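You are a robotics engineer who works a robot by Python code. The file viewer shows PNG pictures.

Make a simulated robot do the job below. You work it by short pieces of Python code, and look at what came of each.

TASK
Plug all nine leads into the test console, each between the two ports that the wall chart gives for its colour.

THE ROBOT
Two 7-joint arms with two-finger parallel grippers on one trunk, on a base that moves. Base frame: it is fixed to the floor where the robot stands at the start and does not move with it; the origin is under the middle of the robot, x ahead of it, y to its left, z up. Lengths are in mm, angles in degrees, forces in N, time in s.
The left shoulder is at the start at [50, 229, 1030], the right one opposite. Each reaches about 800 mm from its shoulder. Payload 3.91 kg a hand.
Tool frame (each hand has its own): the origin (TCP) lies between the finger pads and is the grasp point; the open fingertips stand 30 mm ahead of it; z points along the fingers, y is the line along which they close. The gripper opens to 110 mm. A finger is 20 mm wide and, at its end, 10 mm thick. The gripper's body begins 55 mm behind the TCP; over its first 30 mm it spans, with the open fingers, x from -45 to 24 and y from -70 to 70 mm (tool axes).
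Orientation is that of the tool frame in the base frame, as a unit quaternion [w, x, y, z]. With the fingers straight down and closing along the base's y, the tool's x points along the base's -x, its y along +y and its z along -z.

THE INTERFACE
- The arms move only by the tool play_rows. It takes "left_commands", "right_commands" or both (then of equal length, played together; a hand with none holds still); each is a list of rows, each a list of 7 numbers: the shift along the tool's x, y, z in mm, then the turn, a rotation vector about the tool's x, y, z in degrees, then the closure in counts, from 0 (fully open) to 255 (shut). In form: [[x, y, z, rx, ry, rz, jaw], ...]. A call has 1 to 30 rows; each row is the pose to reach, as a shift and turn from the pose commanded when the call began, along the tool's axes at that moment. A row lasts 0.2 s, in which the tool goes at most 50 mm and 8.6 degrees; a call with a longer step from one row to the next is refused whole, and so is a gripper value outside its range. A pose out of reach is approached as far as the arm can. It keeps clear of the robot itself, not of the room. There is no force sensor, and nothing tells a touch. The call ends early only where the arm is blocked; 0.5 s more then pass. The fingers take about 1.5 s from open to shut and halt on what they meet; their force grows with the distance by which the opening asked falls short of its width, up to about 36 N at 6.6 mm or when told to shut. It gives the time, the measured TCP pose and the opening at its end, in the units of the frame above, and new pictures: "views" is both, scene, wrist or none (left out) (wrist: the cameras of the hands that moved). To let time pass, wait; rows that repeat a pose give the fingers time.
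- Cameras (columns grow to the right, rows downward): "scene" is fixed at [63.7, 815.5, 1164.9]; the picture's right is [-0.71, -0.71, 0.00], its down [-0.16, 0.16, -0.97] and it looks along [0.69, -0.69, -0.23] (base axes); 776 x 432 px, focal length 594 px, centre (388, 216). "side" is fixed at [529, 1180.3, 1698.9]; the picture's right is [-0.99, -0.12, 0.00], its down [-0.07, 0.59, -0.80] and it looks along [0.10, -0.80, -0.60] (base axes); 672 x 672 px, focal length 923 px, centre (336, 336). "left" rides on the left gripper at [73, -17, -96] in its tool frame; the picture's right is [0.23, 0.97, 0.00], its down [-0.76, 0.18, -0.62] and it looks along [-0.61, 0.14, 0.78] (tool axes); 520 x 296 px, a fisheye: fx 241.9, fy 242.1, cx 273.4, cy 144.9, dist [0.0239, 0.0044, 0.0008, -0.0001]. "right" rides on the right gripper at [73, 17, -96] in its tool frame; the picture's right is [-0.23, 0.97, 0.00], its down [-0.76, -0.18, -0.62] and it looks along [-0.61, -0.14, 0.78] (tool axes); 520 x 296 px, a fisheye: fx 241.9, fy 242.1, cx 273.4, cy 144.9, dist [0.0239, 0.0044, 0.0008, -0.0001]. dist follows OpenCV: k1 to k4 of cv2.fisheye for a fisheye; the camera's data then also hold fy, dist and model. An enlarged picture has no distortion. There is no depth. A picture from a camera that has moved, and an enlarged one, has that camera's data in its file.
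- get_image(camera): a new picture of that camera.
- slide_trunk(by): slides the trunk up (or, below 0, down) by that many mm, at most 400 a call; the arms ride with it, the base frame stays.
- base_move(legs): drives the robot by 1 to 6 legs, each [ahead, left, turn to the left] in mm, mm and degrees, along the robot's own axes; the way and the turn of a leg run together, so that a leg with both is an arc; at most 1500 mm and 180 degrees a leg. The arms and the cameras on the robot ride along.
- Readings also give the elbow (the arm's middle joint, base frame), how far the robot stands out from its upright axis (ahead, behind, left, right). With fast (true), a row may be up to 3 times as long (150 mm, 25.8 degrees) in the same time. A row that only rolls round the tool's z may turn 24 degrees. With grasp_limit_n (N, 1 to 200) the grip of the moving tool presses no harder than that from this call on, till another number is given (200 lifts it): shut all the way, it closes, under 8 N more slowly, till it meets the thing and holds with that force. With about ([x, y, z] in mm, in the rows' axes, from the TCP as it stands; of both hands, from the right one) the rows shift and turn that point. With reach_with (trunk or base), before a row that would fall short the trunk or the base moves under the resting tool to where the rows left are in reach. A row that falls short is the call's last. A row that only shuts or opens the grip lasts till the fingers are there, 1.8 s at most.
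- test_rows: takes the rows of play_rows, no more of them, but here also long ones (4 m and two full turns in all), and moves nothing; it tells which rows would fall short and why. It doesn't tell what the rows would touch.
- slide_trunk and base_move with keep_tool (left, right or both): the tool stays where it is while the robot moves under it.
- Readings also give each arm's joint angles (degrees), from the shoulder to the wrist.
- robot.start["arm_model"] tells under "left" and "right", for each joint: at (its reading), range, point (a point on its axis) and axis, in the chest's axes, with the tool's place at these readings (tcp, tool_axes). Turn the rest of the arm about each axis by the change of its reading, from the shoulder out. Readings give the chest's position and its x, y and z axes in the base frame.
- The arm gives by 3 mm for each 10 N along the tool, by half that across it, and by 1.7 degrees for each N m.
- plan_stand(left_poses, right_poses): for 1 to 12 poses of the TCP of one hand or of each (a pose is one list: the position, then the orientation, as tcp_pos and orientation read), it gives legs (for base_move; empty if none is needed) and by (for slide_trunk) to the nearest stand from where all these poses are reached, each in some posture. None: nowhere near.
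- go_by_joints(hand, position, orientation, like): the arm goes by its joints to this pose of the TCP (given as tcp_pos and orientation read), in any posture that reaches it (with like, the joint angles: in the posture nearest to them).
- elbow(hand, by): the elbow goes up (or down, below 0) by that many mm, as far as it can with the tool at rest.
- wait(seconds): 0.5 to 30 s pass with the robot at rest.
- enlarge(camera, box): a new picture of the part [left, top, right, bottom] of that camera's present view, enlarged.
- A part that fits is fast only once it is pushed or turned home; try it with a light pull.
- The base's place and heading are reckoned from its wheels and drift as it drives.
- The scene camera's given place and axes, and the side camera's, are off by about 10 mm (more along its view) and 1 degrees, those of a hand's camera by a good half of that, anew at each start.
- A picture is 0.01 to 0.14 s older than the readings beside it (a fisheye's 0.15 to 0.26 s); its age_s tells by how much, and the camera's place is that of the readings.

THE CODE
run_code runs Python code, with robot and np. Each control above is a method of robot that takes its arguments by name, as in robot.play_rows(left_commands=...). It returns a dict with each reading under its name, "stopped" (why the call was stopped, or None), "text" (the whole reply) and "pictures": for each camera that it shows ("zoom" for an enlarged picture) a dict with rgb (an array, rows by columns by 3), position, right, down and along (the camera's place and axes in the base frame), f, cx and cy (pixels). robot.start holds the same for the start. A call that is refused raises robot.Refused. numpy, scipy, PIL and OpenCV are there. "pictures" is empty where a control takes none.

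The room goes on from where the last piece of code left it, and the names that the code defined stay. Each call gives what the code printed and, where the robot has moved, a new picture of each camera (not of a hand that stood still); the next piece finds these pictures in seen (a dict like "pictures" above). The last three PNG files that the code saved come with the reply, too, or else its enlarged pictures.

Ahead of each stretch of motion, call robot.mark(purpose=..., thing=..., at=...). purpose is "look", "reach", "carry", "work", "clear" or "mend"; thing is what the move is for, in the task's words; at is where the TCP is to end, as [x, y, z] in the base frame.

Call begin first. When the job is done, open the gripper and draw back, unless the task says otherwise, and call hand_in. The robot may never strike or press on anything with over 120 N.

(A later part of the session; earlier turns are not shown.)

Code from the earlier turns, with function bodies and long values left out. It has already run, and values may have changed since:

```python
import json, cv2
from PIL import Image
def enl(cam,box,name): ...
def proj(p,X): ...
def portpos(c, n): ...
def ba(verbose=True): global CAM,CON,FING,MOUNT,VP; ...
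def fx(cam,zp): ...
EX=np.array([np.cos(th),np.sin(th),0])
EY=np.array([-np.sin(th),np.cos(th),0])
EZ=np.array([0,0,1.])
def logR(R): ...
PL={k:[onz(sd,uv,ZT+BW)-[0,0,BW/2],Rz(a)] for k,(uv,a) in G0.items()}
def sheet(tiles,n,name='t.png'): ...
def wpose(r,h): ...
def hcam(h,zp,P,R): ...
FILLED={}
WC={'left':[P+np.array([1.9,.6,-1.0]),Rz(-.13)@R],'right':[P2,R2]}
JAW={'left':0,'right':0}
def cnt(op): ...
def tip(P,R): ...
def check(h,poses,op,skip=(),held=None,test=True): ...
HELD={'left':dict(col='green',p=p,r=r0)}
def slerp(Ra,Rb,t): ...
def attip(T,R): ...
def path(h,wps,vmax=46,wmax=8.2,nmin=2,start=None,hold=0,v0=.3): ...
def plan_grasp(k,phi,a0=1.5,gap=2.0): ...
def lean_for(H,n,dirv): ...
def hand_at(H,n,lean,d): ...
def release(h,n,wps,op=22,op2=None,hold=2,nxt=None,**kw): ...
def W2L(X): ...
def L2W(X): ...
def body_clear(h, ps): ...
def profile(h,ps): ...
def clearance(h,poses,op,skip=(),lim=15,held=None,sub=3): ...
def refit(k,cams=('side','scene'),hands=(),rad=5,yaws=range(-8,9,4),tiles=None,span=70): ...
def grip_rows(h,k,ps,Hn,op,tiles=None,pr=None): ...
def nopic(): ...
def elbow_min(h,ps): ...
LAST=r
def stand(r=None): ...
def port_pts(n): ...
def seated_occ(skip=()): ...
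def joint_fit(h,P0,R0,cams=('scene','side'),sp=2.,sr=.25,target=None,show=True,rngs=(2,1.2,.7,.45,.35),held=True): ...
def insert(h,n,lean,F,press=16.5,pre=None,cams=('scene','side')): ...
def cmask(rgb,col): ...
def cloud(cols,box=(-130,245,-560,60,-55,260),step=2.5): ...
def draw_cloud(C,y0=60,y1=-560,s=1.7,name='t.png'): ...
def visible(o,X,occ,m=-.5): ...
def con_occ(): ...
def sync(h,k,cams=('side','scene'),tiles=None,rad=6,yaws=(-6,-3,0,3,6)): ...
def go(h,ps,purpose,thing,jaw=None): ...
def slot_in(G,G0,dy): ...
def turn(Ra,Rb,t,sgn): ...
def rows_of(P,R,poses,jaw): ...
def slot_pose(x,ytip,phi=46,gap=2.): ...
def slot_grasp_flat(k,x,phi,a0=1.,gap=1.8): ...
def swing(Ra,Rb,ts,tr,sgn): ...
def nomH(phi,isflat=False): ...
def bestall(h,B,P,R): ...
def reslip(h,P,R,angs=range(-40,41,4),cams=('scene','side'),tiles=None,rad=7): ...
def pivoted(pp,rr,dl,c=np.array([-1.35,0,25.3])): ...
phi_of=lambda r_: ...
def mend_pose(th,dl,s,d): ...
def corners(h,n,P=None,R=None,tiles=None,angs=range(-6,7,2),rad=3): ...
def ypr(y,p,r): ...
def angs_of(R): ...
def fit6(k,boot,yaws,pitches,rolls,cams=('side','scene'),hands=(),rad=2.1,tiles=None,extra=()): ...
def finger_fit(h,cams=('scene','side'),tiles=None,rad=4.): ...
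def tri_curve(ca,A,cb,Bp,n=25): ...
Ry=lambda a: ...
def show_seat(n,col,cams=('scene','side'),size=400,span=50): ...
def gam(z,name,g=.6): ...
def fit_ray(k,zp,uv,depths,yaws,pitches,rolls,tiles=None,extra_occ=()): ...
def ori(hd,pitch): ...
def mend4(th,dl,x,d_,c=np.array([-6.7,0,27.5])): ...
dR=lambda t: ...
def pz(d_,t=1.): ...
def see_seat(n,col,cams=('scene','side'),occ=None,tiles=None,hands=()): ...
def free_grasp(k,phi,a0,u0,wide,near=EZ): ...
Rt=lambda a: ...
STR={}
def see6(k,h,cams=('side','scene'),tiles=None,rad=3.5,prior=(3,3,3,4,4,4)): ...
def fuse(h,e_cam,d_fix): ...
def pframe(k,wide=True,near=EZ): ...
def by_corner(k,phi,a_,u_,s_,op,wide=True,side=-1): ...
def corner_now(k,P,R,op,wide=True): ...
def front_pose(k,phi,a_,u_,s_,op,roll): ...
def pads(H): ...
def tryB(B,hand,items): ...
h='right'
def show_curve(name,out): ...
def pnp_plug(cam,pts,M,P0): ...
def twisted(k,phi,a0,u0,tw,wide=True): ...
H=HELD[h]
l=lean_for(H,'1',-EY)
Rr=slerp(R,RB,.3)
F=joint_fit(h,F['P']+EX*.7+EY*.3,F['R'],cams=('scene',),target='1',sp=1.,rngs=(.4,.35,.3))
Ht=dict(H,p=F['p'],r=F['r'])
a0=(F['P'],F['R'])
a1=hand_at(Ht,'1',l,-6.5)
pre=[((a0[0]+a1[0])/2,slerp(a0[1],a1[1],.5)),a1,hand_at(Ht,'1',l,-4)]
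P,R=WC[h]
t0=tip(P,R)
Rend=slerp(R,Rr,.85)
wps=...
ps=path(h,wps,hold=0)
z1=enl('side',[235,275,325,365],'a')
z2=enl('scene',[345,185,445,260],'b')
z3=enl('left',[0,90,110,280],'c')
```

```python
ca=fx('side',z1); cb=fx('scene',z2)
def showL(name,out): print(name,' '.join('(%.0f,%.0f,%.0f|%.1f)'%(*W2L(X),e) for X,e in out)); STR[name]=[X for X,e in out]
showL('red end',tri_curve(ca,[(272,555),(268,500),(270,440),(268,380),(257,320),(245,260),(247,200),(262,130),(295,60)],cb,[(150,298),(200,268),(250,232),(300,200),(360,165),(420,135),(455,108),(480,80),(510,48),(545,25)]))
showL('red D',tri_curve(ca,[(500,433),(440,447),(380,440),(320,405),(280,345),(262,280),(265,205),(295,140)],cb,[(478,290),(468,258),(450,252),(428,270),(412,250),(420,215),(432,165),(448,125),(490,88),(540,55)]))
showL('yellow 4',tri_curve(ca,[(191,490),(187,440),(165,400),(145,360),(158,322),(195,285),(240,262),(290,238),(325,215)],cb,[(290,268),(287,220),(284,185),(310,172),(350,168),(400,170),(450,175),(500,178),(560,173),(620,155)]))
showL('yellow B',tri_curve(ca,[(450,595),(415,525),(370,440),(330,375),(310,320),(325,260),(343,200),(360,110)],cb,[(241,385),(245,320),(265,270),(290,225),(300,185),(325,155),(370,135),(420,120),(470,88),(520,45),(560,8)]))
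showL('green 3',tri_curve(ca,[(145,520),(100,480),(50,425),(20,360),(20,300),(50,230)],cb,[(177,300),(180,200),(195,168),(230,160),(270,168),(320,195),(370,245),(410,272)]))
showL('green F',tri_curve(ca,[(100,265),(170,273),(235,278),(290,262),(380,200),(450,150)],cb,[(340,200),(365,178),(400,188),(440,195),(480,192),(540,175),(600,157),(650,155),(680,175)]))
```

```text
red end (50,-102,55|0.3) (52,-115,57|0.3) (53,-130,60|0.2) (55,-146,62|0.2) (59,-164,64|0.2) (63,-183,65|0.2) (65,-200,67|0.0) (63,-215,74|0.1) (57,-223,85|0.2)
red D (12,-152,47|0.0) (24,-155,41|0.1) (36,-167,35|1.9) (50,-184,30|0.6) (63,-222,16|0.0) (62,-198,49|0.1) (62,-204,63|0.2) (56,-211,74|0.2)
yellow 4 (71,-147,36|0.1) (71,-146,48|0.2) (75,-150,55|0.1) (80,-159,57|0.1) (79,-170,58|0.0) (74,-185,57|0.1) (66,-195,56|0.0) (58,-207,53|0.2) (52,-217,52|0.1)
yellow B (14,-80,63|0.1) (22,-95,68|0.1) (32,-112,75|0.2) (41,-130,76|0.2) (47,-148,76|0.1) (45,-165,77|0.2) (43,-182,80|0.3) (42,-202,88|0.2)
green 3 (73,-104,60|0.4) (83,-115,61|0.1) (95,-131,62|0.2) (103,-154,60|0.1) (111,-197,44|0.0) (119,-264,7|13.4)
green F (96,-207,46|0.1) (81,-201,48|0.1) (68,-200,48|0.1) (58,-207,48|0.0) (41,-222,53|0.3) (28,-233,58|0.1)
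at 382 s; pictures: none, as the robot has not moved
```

```python
h='left'
WC['right']=list(wpose(LAST,'right'))
P,R=wpose(LAST,h); print(P-WC[h][0]); WC[h][0][2]=P[2]-1.0
refit('white2',yaws=range(-8,9,4)); refit('white1'); nopic()
B0=stand()
for kk in('white1','white2'):
    for phi in(48,52):
        for op in(16,18):
            G,Hn=plan_grasp(kk,phi,a0=2,gap=1.2); print(kk,phi,op,clearance(h,[G],op,skip=(kk,),lim=12,sub=1),bestall(h,B0,*G))
for phi in(46,48,50,52):
    G,Hn=plan_grasp('white1',phi,a0=2,gap=1.2); l=lean_for(Hn,'5',EY); S=hand_at(Hn,'5',l,10); print(phi,pads(Hn),clearance(h,[S],13,lim=20,sub=1))
Hw=nomH(46,True); S=hand_at(Hw,'H',lean_for(Hw,'H',-EX),10); print('H front lean',bestall(h,B0,*S),body_clear(h,[S]))
```

```text
[ 0.74 -3.08  0.91]
white2 [668.31 448.37 828.31] [ -8.44 167.19 -45.58] moved [-1.78  0.64  0.02] hd 151.9 zrow [ 0. -0.  1.] score 0.87 rms 0.10 n 180
white1 [681.2  471.05 828.36] [  5.91 188.98 -45.52] moved [-0.07  0.1   0.07] hd 165.1 zrow [0.01 0.   1.  ] score 0.88 rms 0.10 n 200
white1 48 16 {('finger', 'table'): (1.2, 0), ('finger', 'white2'): (-0.4, 0), ('finger', 'white2n'): (9.1, 0)} 13 [  86   28 -132   56  116 -101    2] | 9 [ 87 -14 135  56  26  87 141]
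white1 48 18 {('finger', 'table'): (1.2, 0), ('finger', 'white2'): (-1.4, 0), ('finger', 'white2n'): (9.0, 0)} 13 [  86   28 -132   56  116 -101    2] | 9 [ 87 -14 135  56  26  87 141]
white1 52 16 {('finger', 'table'): (1.2, 0), ('finger', 'white2'): (-0.3, 0), ('finger', 'white2n'): (9.8, 0)} 10 [  84   24 -135   49  119 -104   -1] | 11 [ 84 -12 135  49  24  93 143]
white1 52 18 {('finger', 'table'): (1.2, 0), ('finger', 'white2'): (-1.3, 0), ('finger', 'white2n'): (9.7, 0)} 10 [  84   24 -135   49  119 -104   -1] | 11 [ 84 -12 135  49  24  93 143]
white2 48 16 {('finger', 'table'): (1.2, 0), ('finger', 'white1'): (-1.0, 0), ('finger', 'white1n'): (2.9, 0)} 15 [  87   28 -129   69  108 -100    4] | 2 [ 94 -21 145  69  15  74 139]
white2 48 18 {('finger', 'table'): (1.2, 0), ('finger', 'white1'): (-1.6, 0), ('finger', 'white1n'): (2.2, 0)} 15 [  87   28 -129   69  108 -100    4] | 2 [ 94 -21 145  69  15  74 139]
white2 52 16 {('finger', 'table'): (1.2, 0), ('finger', 'white1'): (-1.1, 0), ('finger', 'white1n'): (3.6, 0), ('wrist', 'sign'): (9.7, 0)} 13 [  87   24 -132   64  111 -102    1] | 2 [ 91 -20 144  64  13  79 141]
white2 52 18 {('finger', 'table'): (1.2, 0), ('finger', 'white1'): (-1.7, 0), ('finger', 'white1n'): (3.1, 0), ('wrist', 'sign'): (9.7, 0)} 13 [  87   24 -132   64  111 -102    1] | 2 [ 91 -20 144  64  13  79 141]
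46 ('phi 46.0', [array([-4.7, -8.5]), array([8.7, 5.3])]) {('finger', 'console'): (3.1, 0), ('finger', 'plug4'): (2.2, 0), ('rail', 'sign'): (5.2, 0), ('cam', 'plug2'): (2.8, 0)}
48 ('phi 48.0', [array([-4.4, -8.5]), array([8.4, 5.8])]) {('finger', 'console'): (3.3, 0), ('finger', 'plug4'): (3.3, 0), ('rail', 'sign'): (7.8, 0), ('cam', 'plug2'): (6.0, 0)}
50 ('phi 50.0', [array([-4.2, -8.5]), array([8.2, 6.2])]) {('finger', 'console'): (3.6, 0), ('finger', 'plug4'): (4.6, 0), ('rail', 'sign'): (10.3, 0), ('cam', 'plug2'): (10.5, 0)}
52 ('phi 52.0', [array([-3.9, -8.5]), array([7.9, 6.7])]) {('finger', 'console'): (3.8, 0), ('finger', 'plug4'): (6.0, 0), ('rail', 'sign'): (12.8, 0), ('cam', 'plug2'): (15.2, 0)}
H front lean 3 [  56  -20  -91   83   13 -102   93] | 3 [  62  -20  -95   83 -160  100  -81] 50.60368660961154
at 382 s; pictures: n.png
```

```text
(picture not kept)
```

```python
k='white1'; G,Hn=plan_grasp(k,50.5,a0=1.5,gap=1.2); a_=PL[k][1][:,0]
pre=(G[0]+EZ*27-a_*10,G[1])
ps=path(h,[pre],vmax=30,hold=3); check(h,ps,19)
go(h,ps,'reach','white lead',cnt(18))
tl=[]
sync(h,k,tiles=tl)
d=finger_fit(h,tiles=tl,rad=2.5)
sheet([cv2.resize(t,(400,400)) for t in tl],4,'a.png')
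```

```text
10 rows; ik: min margin 8, max step 11, end [  87   26 -131   52  117 -107    0], none at []
  clear: {('finger', 'white1'): (9.0, 9), ('finger', 'white2'): (11.7, 9)}
  test: every row is in reach
t 384.2 read-cmd [ 0.71 -3.28  1.98] [-0.03 -0.19  0.06] open 17.7 q [  81   29 -115   52  105 -113    3] elb [ 594  487 1131] chest z 1183.6
white1 [681.21 471.04 828.35] [  5.91 188.97 -45.54] moved [ 0.   -0.01 -0.02] hd 165.0 zrow [0.01 0.   1.  ] score 0.88 rms 0.09 n 201
white1 seen-known [-0.67 -0.49 -0.28] yaw -0.0 score 0.92 rms 0.09 n 52
fingers seen - cmd [-0.08 -0.41  0.1 ] score 118.0 of 208
at 384 s; pictures: scene, left, side, a.png
```

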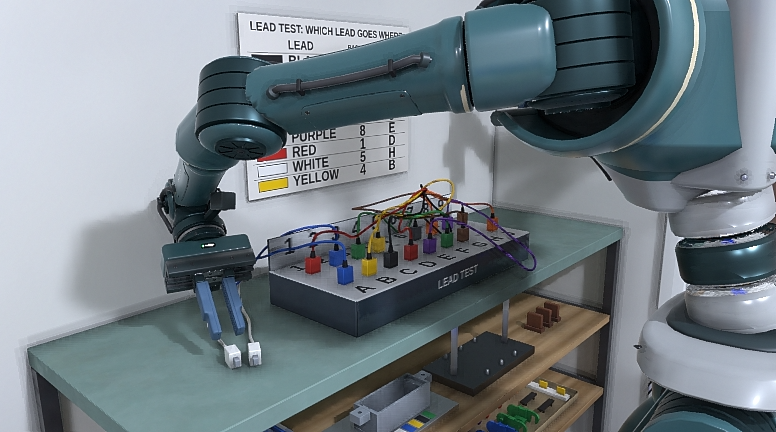

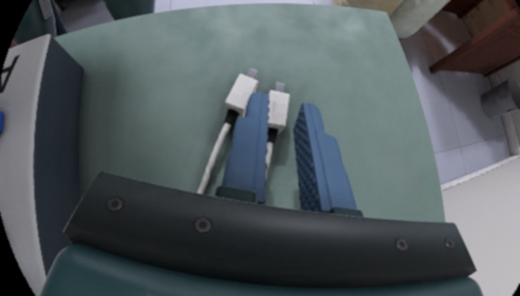

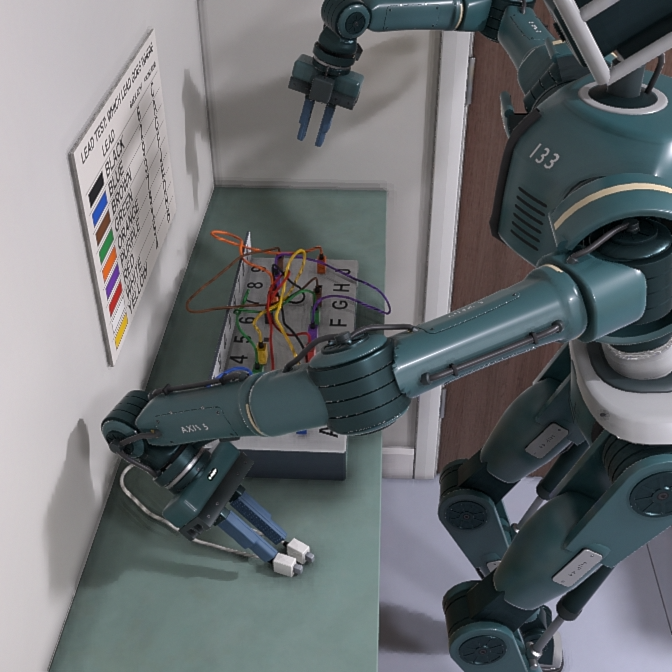

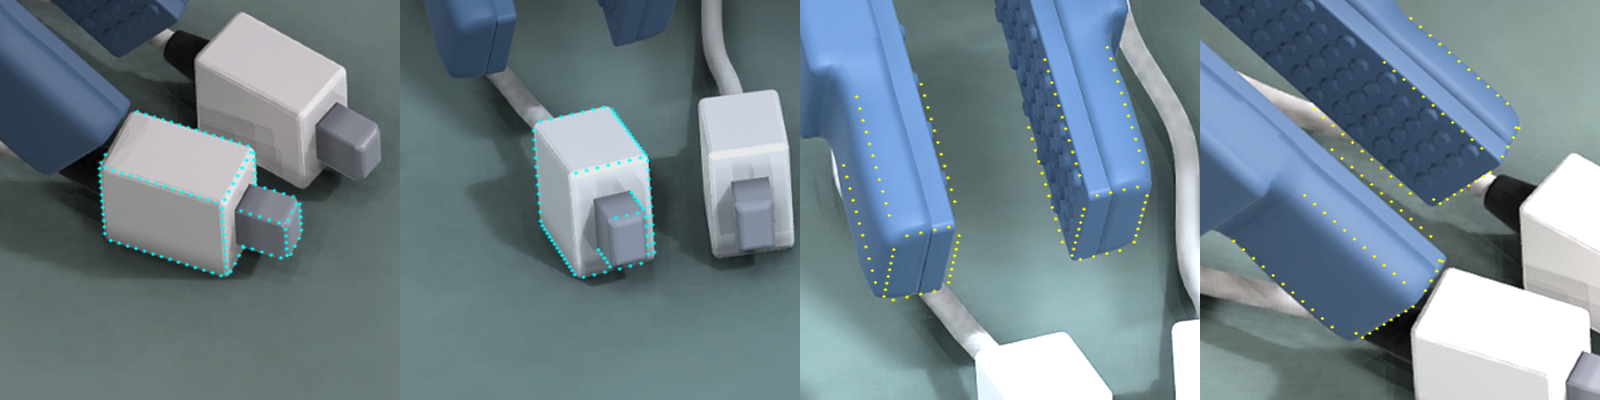

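```python
G,Hn=plan_grasp(k,50.5,a0=1.5,gap=1.2); side=G[1][:,1]*np.sign(G[1][:,1]@EY); Gs=(G[0]+side*.8,G[1])
ps=path(h,[(Gs[0]+EZ*12-a_*9,G[1]),(Gs[0]+EZ*2-a_*6,G[1]),Gs],vmax=9); print(clearance(h,ps,17.7)); 
t=robot.test_rows(left_commands=rows_of(*WC[h],ps,JAW[h]))['text']; print(t); assert t.startswith('every')
tl=[]; grip_rows(h,k,ps,Hn,18,tiles=tl); H=HELD[h]; print(pads(H)); print(finger_fit(h,rad=2.5)); sheet(tl,1,'a.png')
```

```text
{('finger', 'white1'): (1.0, 3), ('finger', 'white2'): (-0.3, 6), ('finger', 'table'): (1.2, 5), ('finger', 'white1n'): (6.6, 6), ('finger', 'white2n'): (10.0, 6)}
every row is in reach
t 386.3 read-cmd [ 1.   -3.72  1.4 ] [-0.07 -0.4   0.12] open 12.9 q [  78   29 -115   51  104 -110    3] elb [ 588  491 1118] chest z 1183.6
in hand: off [ 0.46 -0.05 -0.54] [-0.    0.64 -0.18] sd [0.23 0.1  0.44 0.28 0.57 0.25] rms 0.11 n 37
('phi 51.1', [array([-5., -8.]), array([7.1, 7. ])])
fingers seen - cmd [ 0.56 -0.99 -0.09] score 114.4 of 206
[ 0.56 -0.99 -0.09]
at 386 s; pictures: scene, left, side, a.png
```

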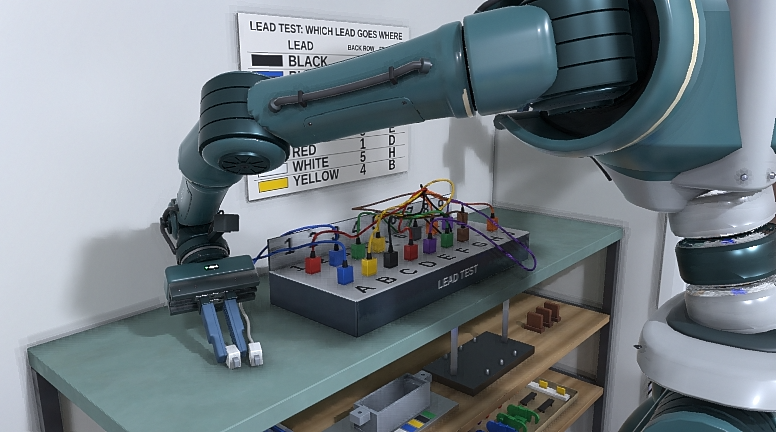

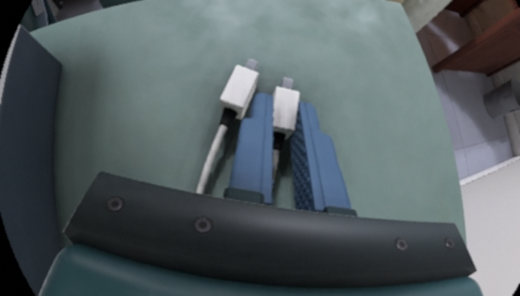

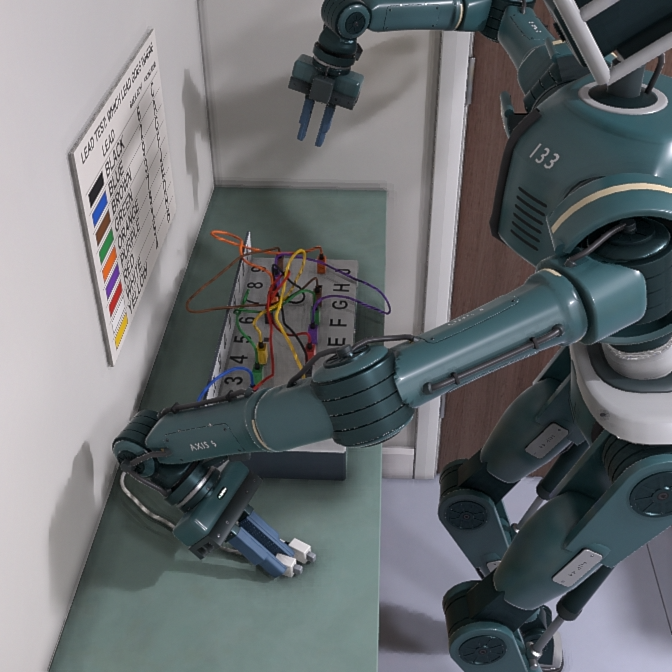

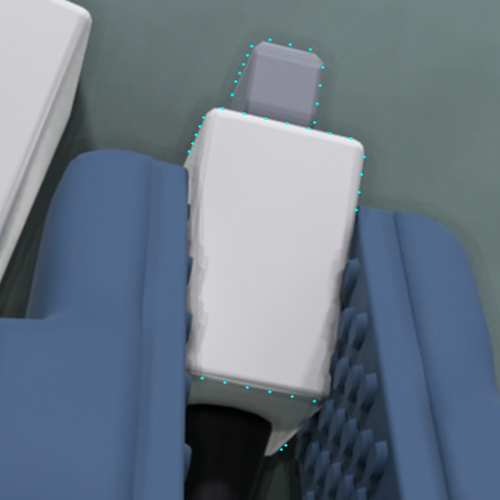

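```python
WC[h][0]=WC[h][0]+np.array([.4,-.7,0])
P,R=WC[h]; l=lean_for(H,'5',EY); HV=hand_at(H,'5',l,-6); RB=HV[1]; t0=tip(P,R); tH=W2L(tip(*HV)); print(tH)
for f in((.2,.55,.9),(.3,.7,.97)):
    wps=[attip(t0+EZ*30+a_*3,slerp(R,RB,.02)),attip(L2W([25,150,65]),slerp(R,RB,f[0])),attip(L2W([70,30,128]),slerp(R,RB,f[1])),attip(L2W([98,-100,130]),slerp(R,RB,f[2])),attip(L2W([101,-168,92]),RB)]
    ps=path(h,wps,vmax=40,hold=3); check(h,ps,13,held=(H['p'],H['r'])); profile(h,ps)
low=[attip(L2W(v),RB) for v in([100,-172,58],[87,-175,46],[85,-184,31],[83,-195,28])]+[HV]
check(h,path(h,low,start=ps[-1],vmax=9),13,held=(H['p'],H['r']),test=False)
```

```text
[  70.21 -197.11   26.95]
21 rows; ik: min margin 4, max step 8, end [  94   28 -104   87  122  -47  -46], none at []
  clear: {('finger', 'table'): (12.6, 0), ('finger', 'white2'): (2.9, 0), ('plug', 'table'): (10.7, 0), ('plug', 'white2'): (9.1, 1), ('plug', 'white2n'): (11.1, 0)}
  test: every row is in reach
11/275 11/274 13/273 13/273 17/274 18/275 21/277 25/276 29/276 32/276 36/277 42/279 45/281 48/284 52/286 53/286 52/286 52/286 52/286 52/286 52/286
22 rows; ik: min margin 4, max step 9, end [  97   28 -109   87  127  -45  -48], none at []
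  clear: {('finger', 'table'): (12.7, 0), ('finger', 'white2'): (3.0, 0), ('plug', 'table'): (10.8, 0), ('plug', 'white2'): (9.2, 1), ('plug', 'white2n'): (11.2, 0)}
  test: every row is in reach
11/275 11/274 12/273 16/273 18/273 20/273 23/270 26/268 28/266 32/265 35/265 41/266 44/269 47/275 49/281 52/284 54/285 52/286 52/286 52/286 52/286 52/286
14 rows; ik: min margin 48, max step 48, end [ 67  26 -78  90  91 -58 -35], none at []
  clear: {('finger', 'sign'): (6.7, 4), ('plug', 'plug4'): (7.4, 6), ('finger', 'plug4'): (9.1, 8), ('plug', 'console'): (6.0, 12)}
at 386 s; pictures: scene, side
```

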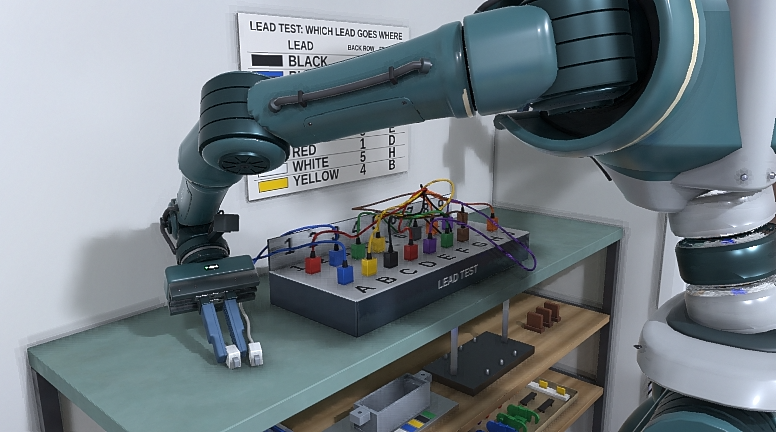

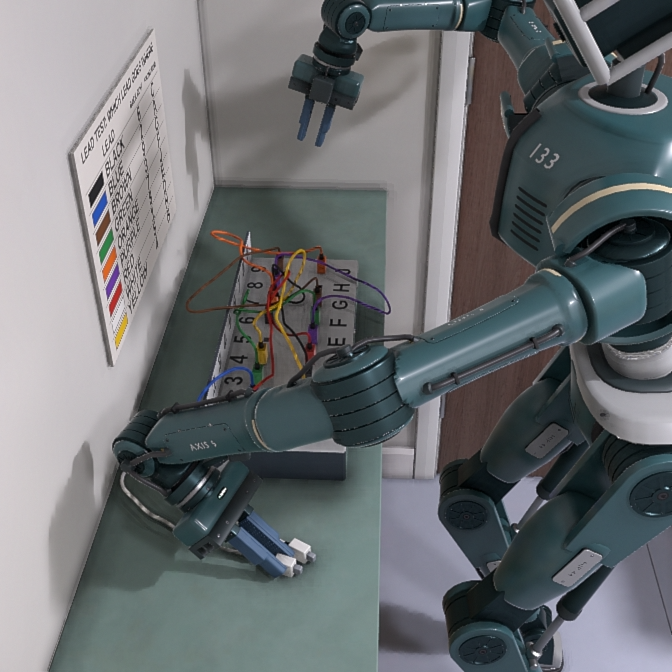

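```python
go(h,ps,'carry','white lead')
z2=enl('scene',[150,140,480,380],'b'); gam(z2,'b',.7)
F=joint_fit(h,*WC[h],cams=('scene','side'),target='5',sp=3.,rngs=(4,3,2,1.2,.7,.45,.35))
```

```text
t 390.8 read-cmd [ 1.84 -1.2   1.03] [ 0.36 -0.1   0.42] open 12.9 q [ 82  29 -86  86 106 -58 -40] elb [ 594  487 1147] chest z 1186.0
blobs  0.00 edges 5:6/0.14 6:3/0.12 7:2/0.18 E:3/0.14 F:3/0.13 G:3/0.15 hand:42/0.07 scene:50/0.09 side:17/0.10
hand-cmd [1.39 1.79 0.5 ] [ 0.25 -0.2   0.15] slip [ 0.32  0.02 -0.68 -0.08  0.03 -0.16]
NOSE [32.56 30.31 71.16] sd [0.09 0.14 0.07]
at 391 s; pictures: scene, left, side, b.png, t.png
```

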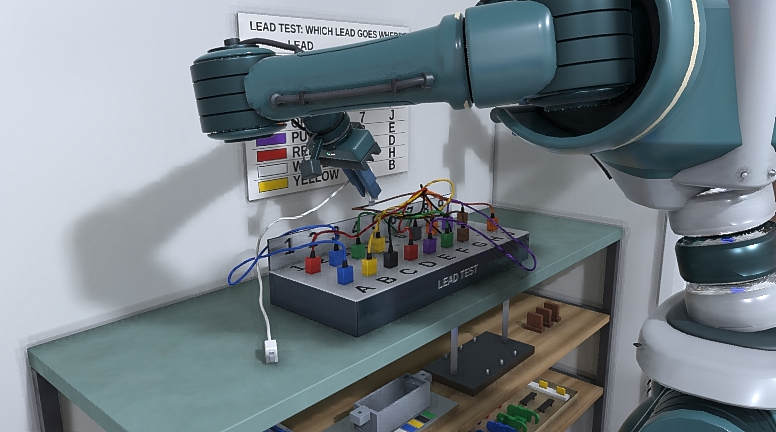

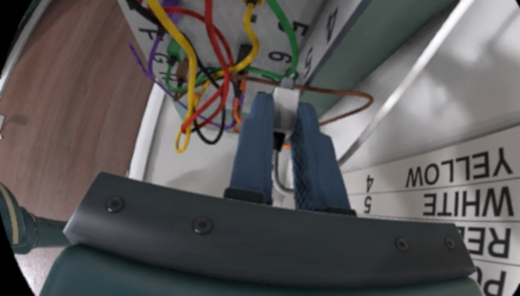

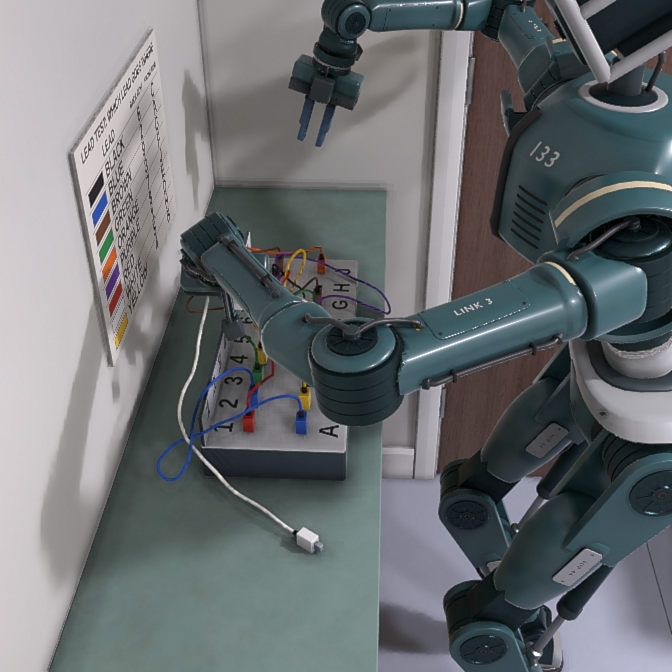

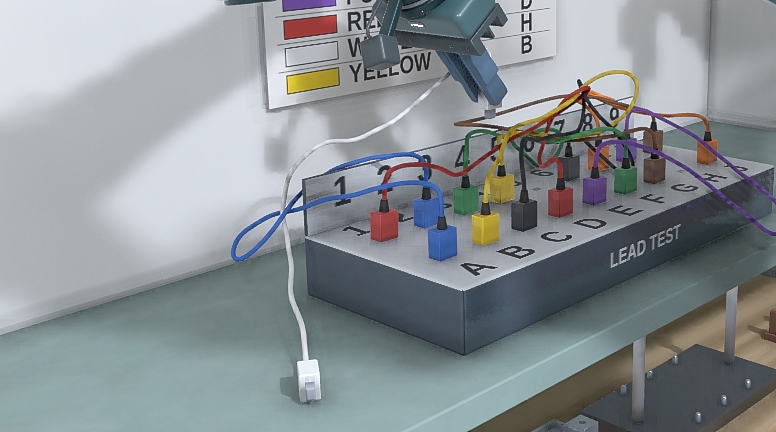

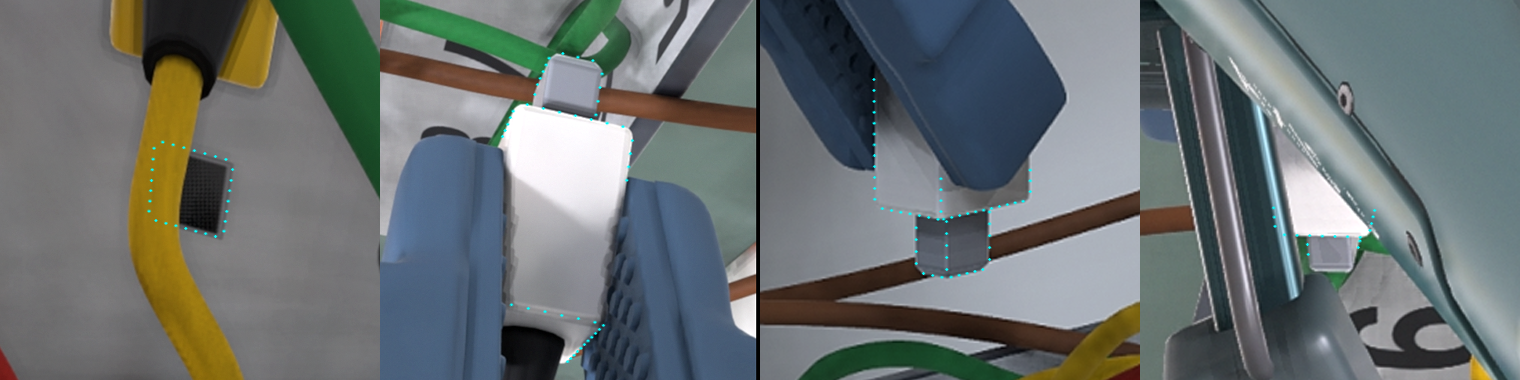

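```python
H['p'],H['r']=F['p'],F['r']; WC[h]=[F['P'],F['R']]
z3=enl('left',[170,0,340,150],'c'); cc=hcam(h,z3,*WC[h]); im=np.clip(255*(z3['rgb']/255.)**.6,0,255).astype(np.uint8).copy()
for nm in('red end','red D','yellow 4','yellow B','green 3','green F'):
    for u in proj(cc,np.array(STR[nm])): cv2.circle(im,(int(u[0]),int(u[1])),3,(0,255,255),-1)
Image.fromarray(cv2.resize(im,None,fx=1.6,fy=1.6)).save('c.png')
```

```text
at 391 s; pictures: c.png
```

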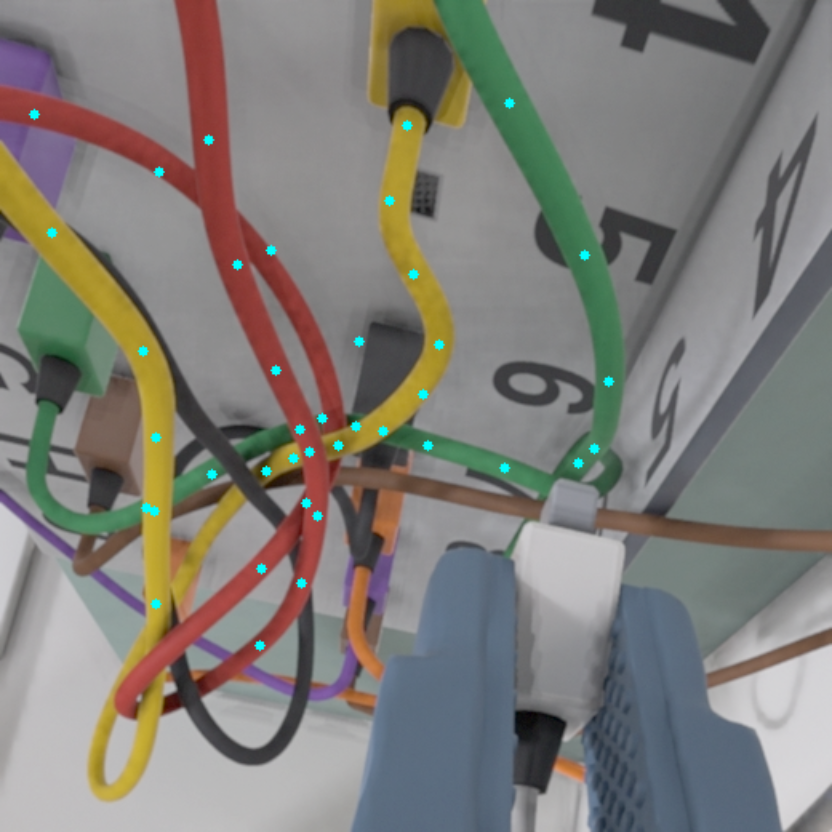

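```python
HV=hand_at(H,'5',l,-6); RB=HV[1]
low=[attip(L2W(v),RB) for v in([100,-171,60],[87,-175,46],[84.5,-184,31.5],[82,-194,28])]+[HV]
ps=path(h,low,vmax=11,hold=3); check(h,ps,13,held=(H['p'],H['r']),test=False)
go(h,ps,'carry','white lead')
z2=enl('scene',[345,195,445,270],'b'); gam(z2,'b',.6)
z3=enl('left',[190,20,370,200],'c'); gam(z3,'c',.6)
F=joint_fit(h,*WC[h],cams=('scene',),target='5',sp=2.,rngs=(2,1.2,.7,.45,.35))
```

```text
15 rows; ik: min margin 49, max step 2, end [ 73  27 -87  89  97 -52 -36], none at []
  clear: {('plug', 'sign'): (14.3, 2), ('finger', 'sign'): (8.5, 4), ('plug', 'plug4'): (7.9, 5), ('finger', 'plug4'): (9.8, 6), ('plug', 'console'): (6.0, 10)}
t 393.9 read-cmd [-1.02 -5.82 -0.11] [0.05 0.11 0.07] open 12.9 q [ 77  26 -92  89 100 -49 -35] elb [ 597  474 1119] chest z 1182.8
blobs  0.00 edges 4:2/0.17 5:5/0.10 D:3/0.12 E:3/0.13 F:3/0.12 G:1/0.10 H:6/0.16 hand:38/0.09 scene:45/0.15
hand-cmd [-1.37 -1.63 -0.09] [-0.12  0.    0.07] slip [ 0.01 -0.01 -0.08  0.   -0.08  0.04]
NOSE [-1.46 -1.67  5.94] sd [0.11 0.19 0.09]
at 394 s; pictures: scene, left, side, b.png, c.png, t.png
```

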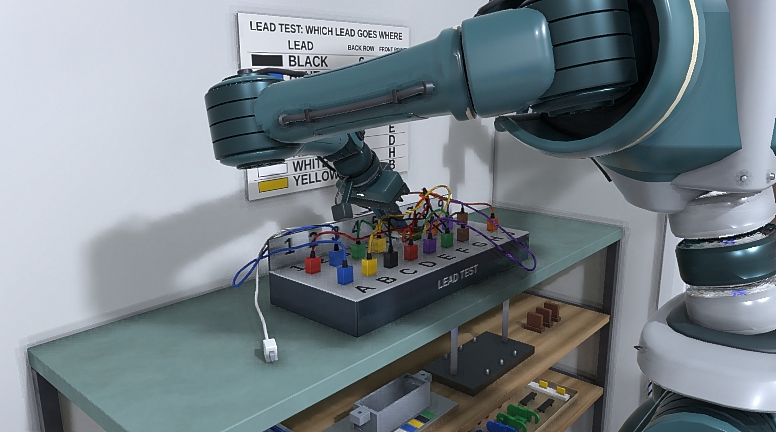

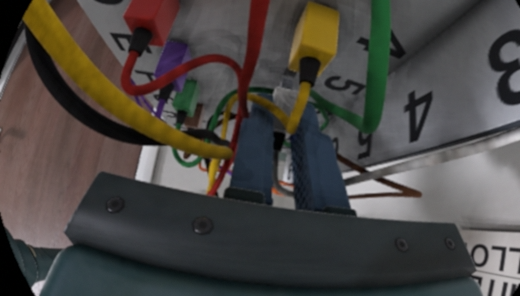

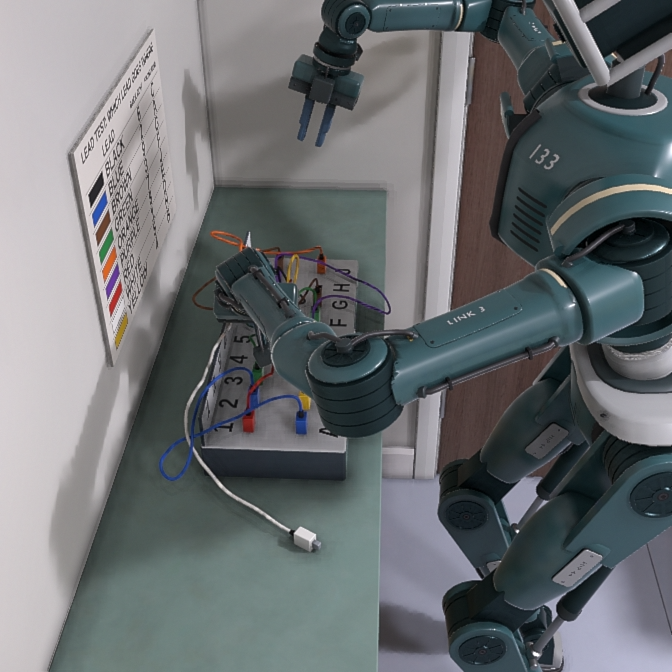

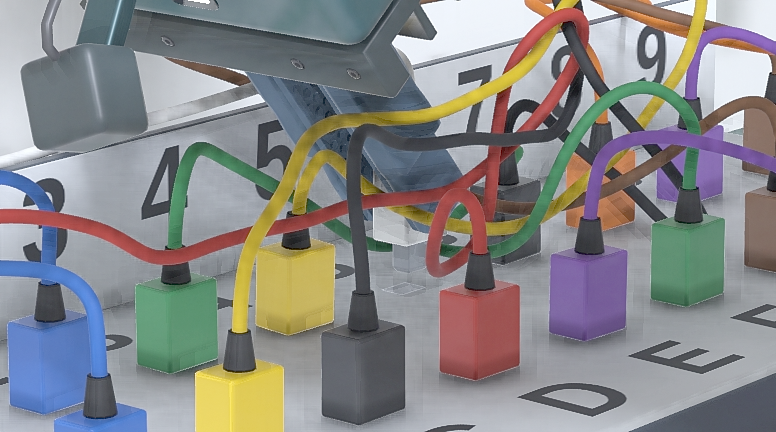

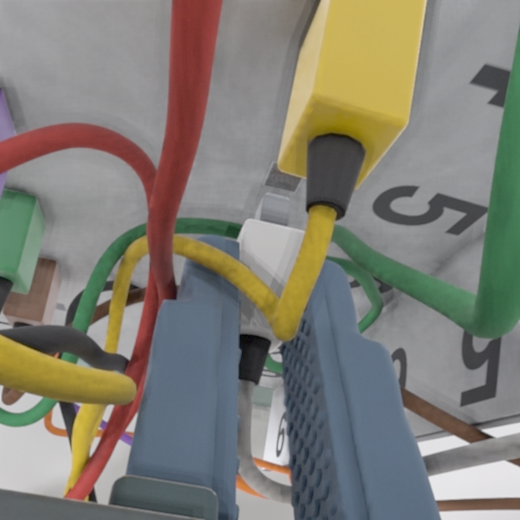

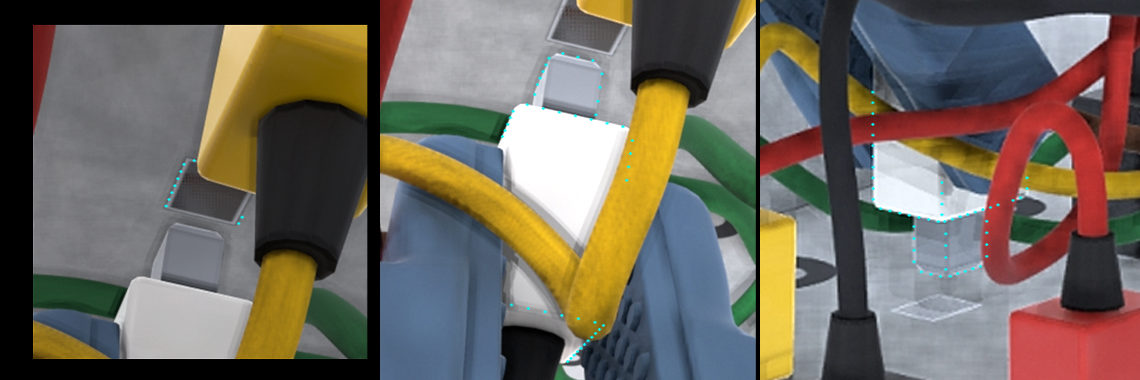

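```python
cc=hcam(h,z3,F['P'],F['R']); cb=fx('scene',z2)
p5=W2L(portpos(CON,'5'))
def showP(name,out): print(name,' '.join('(%.1f,%.1f,%.1f|%.1f)'%(*(W2L(X)-p5),e) for X,e in out))
showP('green',tri_curve(cb,[(290,208),(320,225),(350,238),(385,247),(440,252),(470,253),(505,248),(530,225)],cc,[(490,325),(440,305),(400,280),(365,255),(340,236),(290,231),(235,229),(200,225),(160,229),(125,243),(100,275),(80,325)]))
showP('yellow',tri_curve(cb,[(325,157),(350,175),(385,200),(420,217),(460,226),(500,225),(545,212)],cc,[(285,325),(262,295),(230,266),(195,248),(160,245),(132,255),(118,300),(105,360)]))
zh=enl('left',[240,70,330,125],'a'); gam(zh,'a',.6); zs=enl('scene',[378,220,418,250],'b'); gam(zs,'b',.6)
```

```text
green (1.7,48.2,35.4|1.7) (7.1,29.1,25.5|1.7) (12.3,10.2,16.2|0.7) (37.9,-35.1,-1.0|0.0) (-7.8,-7.9,11.3|0.1) (-18.9,-8.8,12.7|0.1) (-29.1,-12.9,15.4|0.1) (-36.6,-15.4,23.2|0.1)
yellow (-26.6,64.8,57.6|0.1) (-27.1,54.8,50.6|0.0) (-10.4,20.5,33.6|0.0) (-19.3,15.0,28.9|0.0) (-25.4,3.8,24.9|0.0) (5.0,-52.7,8.4|0.0) (23.1,-98.5,0.4|0.0)
at 394 s; pictures: a.png, b.png
```

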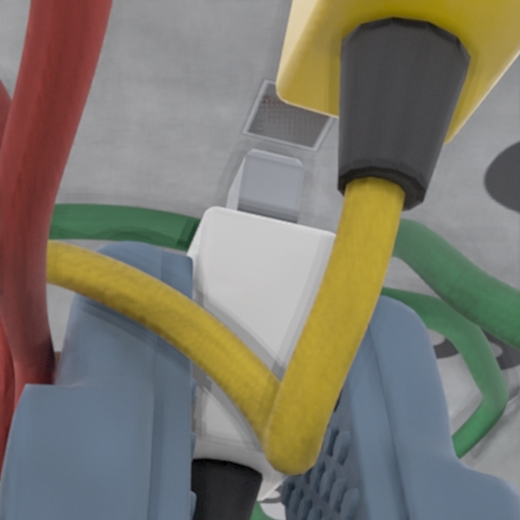

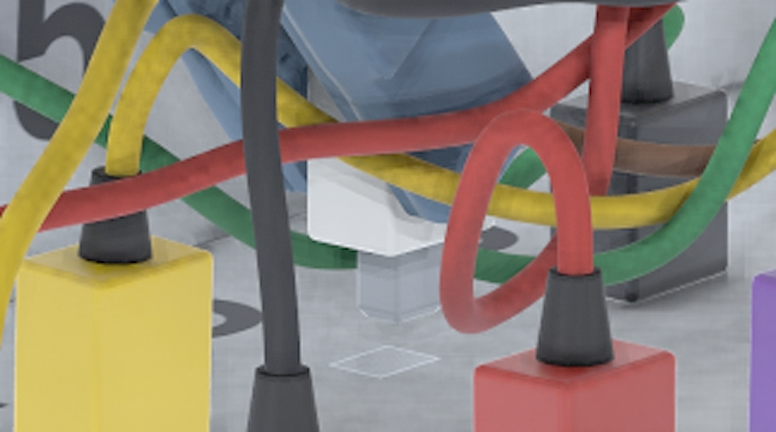

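```python
H['p'],H['r']=F['p'],F['r']; WC[h]=[F['P'],F['R']]; RB=hand_at(H,'5',l,-6)[1]
rel=lambda v:attip(L2W(p5+np.array(v,float)),RB)
ps=path(h,[rel([-3,5,42]),rel([-5,19,52])],vmax=10,hold=3); check(h,ps,13,held=(H['p'],H['r']),test=False)
go(h,ps,'mend','white lead')
z2=enl('scene',[355,195,435,255],'b'); gam(z2,'b',.6)
z3=enl('left',[190,10,370,190],'c'); gam(z3,'c',.6)
```

```text
10 rows; ik: min margin 50, max step 1, end [ 80  31 -92  94 103 -50 -36], none at []
  clear: {('plug', 'console'): (8.4, 0), ('plug', 'plug4'): (10.4, 9)}
Traceback (most recent call last):
  File "code296", line 4, in <module>
    go(h,ps,'mend','white lead')
    ~~^^^^^^^^^^^^^^^^^^^^^^^^^^
  File "code91", line 4, in go
    t=robot.test_rows(**{h+'_commands':rows_of(*WC[h],q,JAW[h])})['text']
                                       ~~~~~~~^^^^^^^^^^^^^^^^^
  File "code106", line 4, in rows_of
    rows=_rows_of(P,R,poses,jaw); prev=np.zeros(3); out=[]
  File "code35", line 31, in rows_of
    return [[float(v) for v in rel(P0,R0,*p)]+[float(j)] for p,j in zip(poses,jw)]
                               ~~~^^^^^^^^^^
TypeError: <lambda>() takes 1 positional argument but 4 were given
at 394 s; pictures: none, as the robot has not moved
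```

```python
def rel(P0,R0,P,R): return list(R0.T@(P-P0))+list(np.degrees(logR(R0.T@R)))
at5=lambda v:attip(L2W(p5+np.array(v,float)),RB)
go(h,ps,'mend','white lead')
z2=enl('scene',[355,195,435,255],'b'); gam(z2,'b',.6)
z3=enl('left',[190,10,370,190],'c'); gam(z3,'c',.6)
```

```text
t 396.0 read-cmd [ 1.38 -2.81 -0.02] [ 0.05  0.16 -0.02] open 12.9 q [ 79  30 -90  94 102 -51 -35] elb [ 586  493 1130] chest z 1182.8
at 396 s; pictures: scene, left, side, b.png, c.png
```

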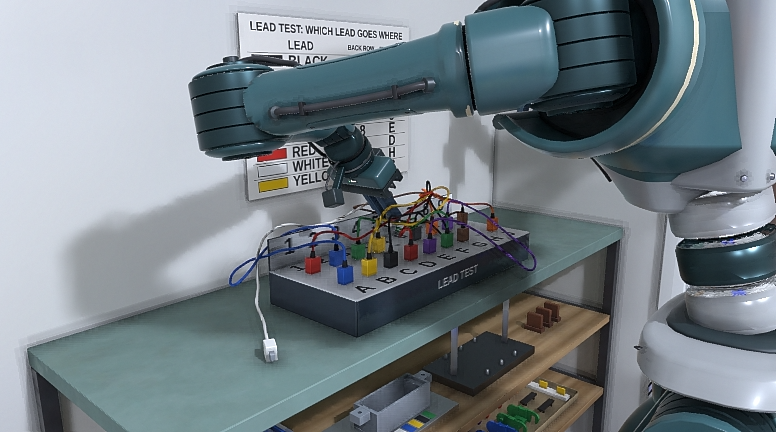

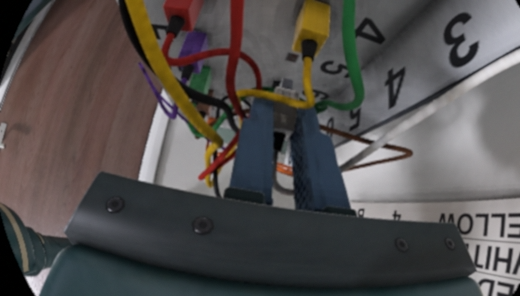

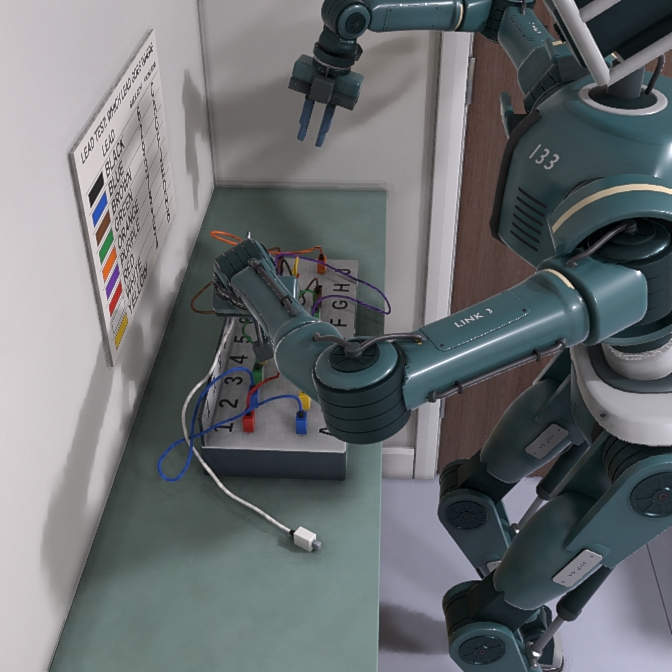

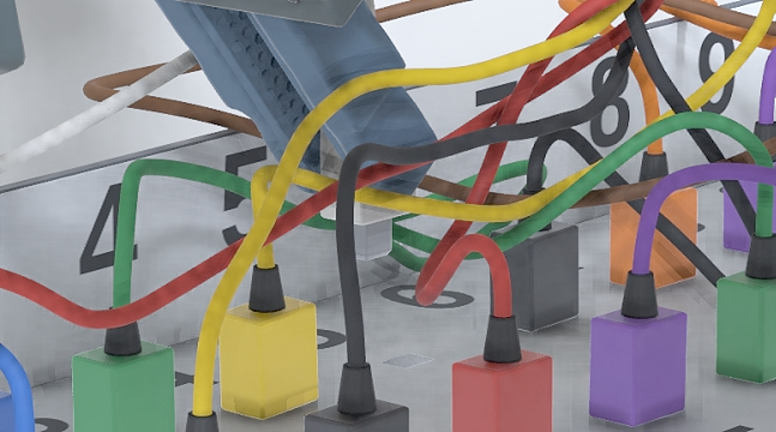

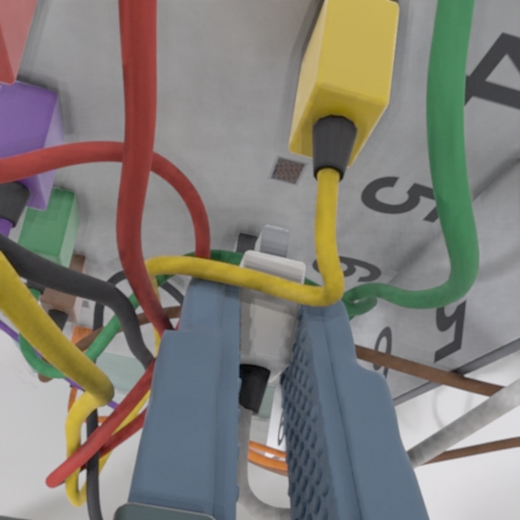

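```python
F=joint_fit(h,*WC[h],cams=('scene',),target='5',sp=2.,rngs=(2,1.2,.7,.45,.35),show=False)
zh=enl('left',[250,70,350,130],'a'); gam(zh,'a',.55); zs=enl('scene',[366,208,410,238],'b'); gam(zs,'b',.6)
cc=hcam(h,z3,F['P'],F['R']); cb=fx('scene',z2)
showP('green3',tri_curve(cc,[(450,100),(455,200),(465,265),(450,293),(420,300),(390,295),(365,293)],cb,[(123,300),(130,200),(140,170),(180,170),(230,185),(290,210),(330,222),(360,222),(400,213),(450,192),(500,175)]))
showP('greenF',tri_curve(cc,[(90,355),(125,310),(160,282),(190,265),(215,258),(238,260)],cb,[(640,135),(600,170),(560,205),(520,235),(480,246),(450,248),(420,240),(398,231),(370,222)]))
showP('yellow',tri_curve(cc,[(327,200),(330,280),(305,294),(260,283),(215,270),(175,265),(150,270),(143,300)],cb,[(265,260),(262,190),(285,175),(320,185),(370,200),(430,208),(490,213),(530,205),(580,180)]))
```

```text
blobs  0.00 edges 4:4/0.16 5:7/0.14 6:0/0.15 D:2/0.14 E:2/0.17 F:2/0.17 G:2/0.14 H:4/0.16 hand:37/0.05 scene:42/0.09
hand-cmd [0.79 0.16 0.07] [-0.22  0.09 -0.54] slip [ 0.04 -0.01  0.08  0.02  0.04  0.03]
NOSE [-4.43 18.78 30.83] sd [0.14 0.2  0.09]
green3 (2.8,93.1,50.0|0.1) (8.0,85.9,57.5|0.1) (16.7,73.2,58.5|0.1) (23.6,55.3,54.2|0.1) (28.3,32.2,45.5|0.0) (30.1,8.8,34.6|0.0) (27.5,-3.7,29.6|0.0)
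greenF (-46.4,-28.7,56.8|0.2) (-38.1,-16.1,44.9|0.1) (-29.8,-10.7,36.5|0.1) (-22.5,-4.6,32.4|0.0) (-16.4,0.7,31.3|0.0) (-10.7,5.9,32.9|0.0)
yellow (0.0,50.9,38.9|0.1) (4.3,44.3,51.5|0.0) (1.8,35.3,51.5|0.0) (-7.0,28.8,48.3|0.0) (-17.3,31.7,48.9|0.0) (-25.7,29.5,48.8|0.0) (-31.4,18.1,46.2|0.1) (-33.3,-8.9,43.6|0.1)
at 396 s; pictures: a.png, b.png
```

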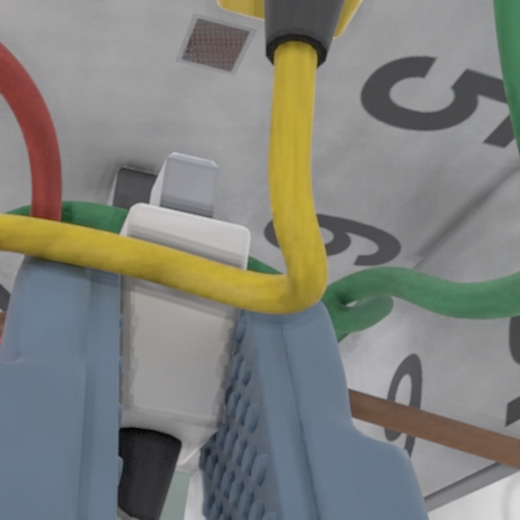

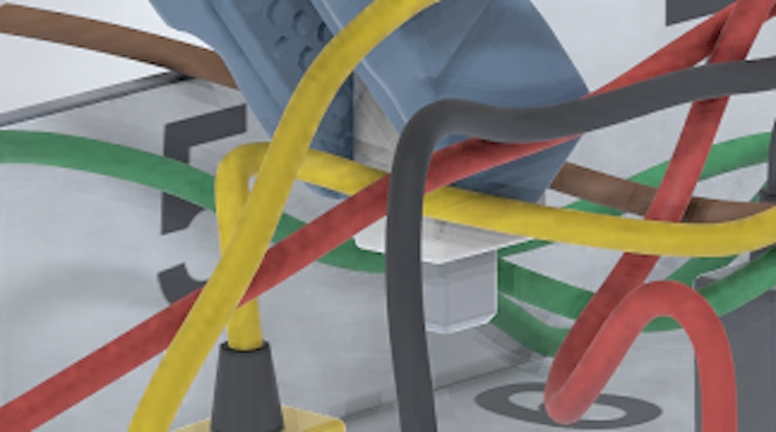

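```python
WC[h]=[F['P'],F['R']]
ps=path(h,[at5([-4,28,55]),at5([-2,27.5,38])],vmax=7,hold=3); check(h,ps,13,held=(H['p'],H['r']),test=False)
go(h,ps,'mend','white lead')
z2=enl('scene',[355,195,435,255],'b'); gam(z2,'b',.6)
z3=enl('left',[190,10,370,190],'c'); gam(z3,'c',.6)
```

```text
10 rows; ik: min margin 50, max step 2, end [ 79  32 -92  93 103 -49 -38], none at []
  clear: {('plug', 'plug4'): (1.4, 2), ('finger', 'plug4'): (2.4, 6)}
t 398.1 read-cmd [ 0.43 -2.47  1.44] [-0.15 -0.04  0.52] open 12.9 q [ 78  31 -92  93 102 -49 -37] elb [ 585  500 1126] chest z 1182.6
at 398 s; pictures: scene, left, side, b.png, c.png
```

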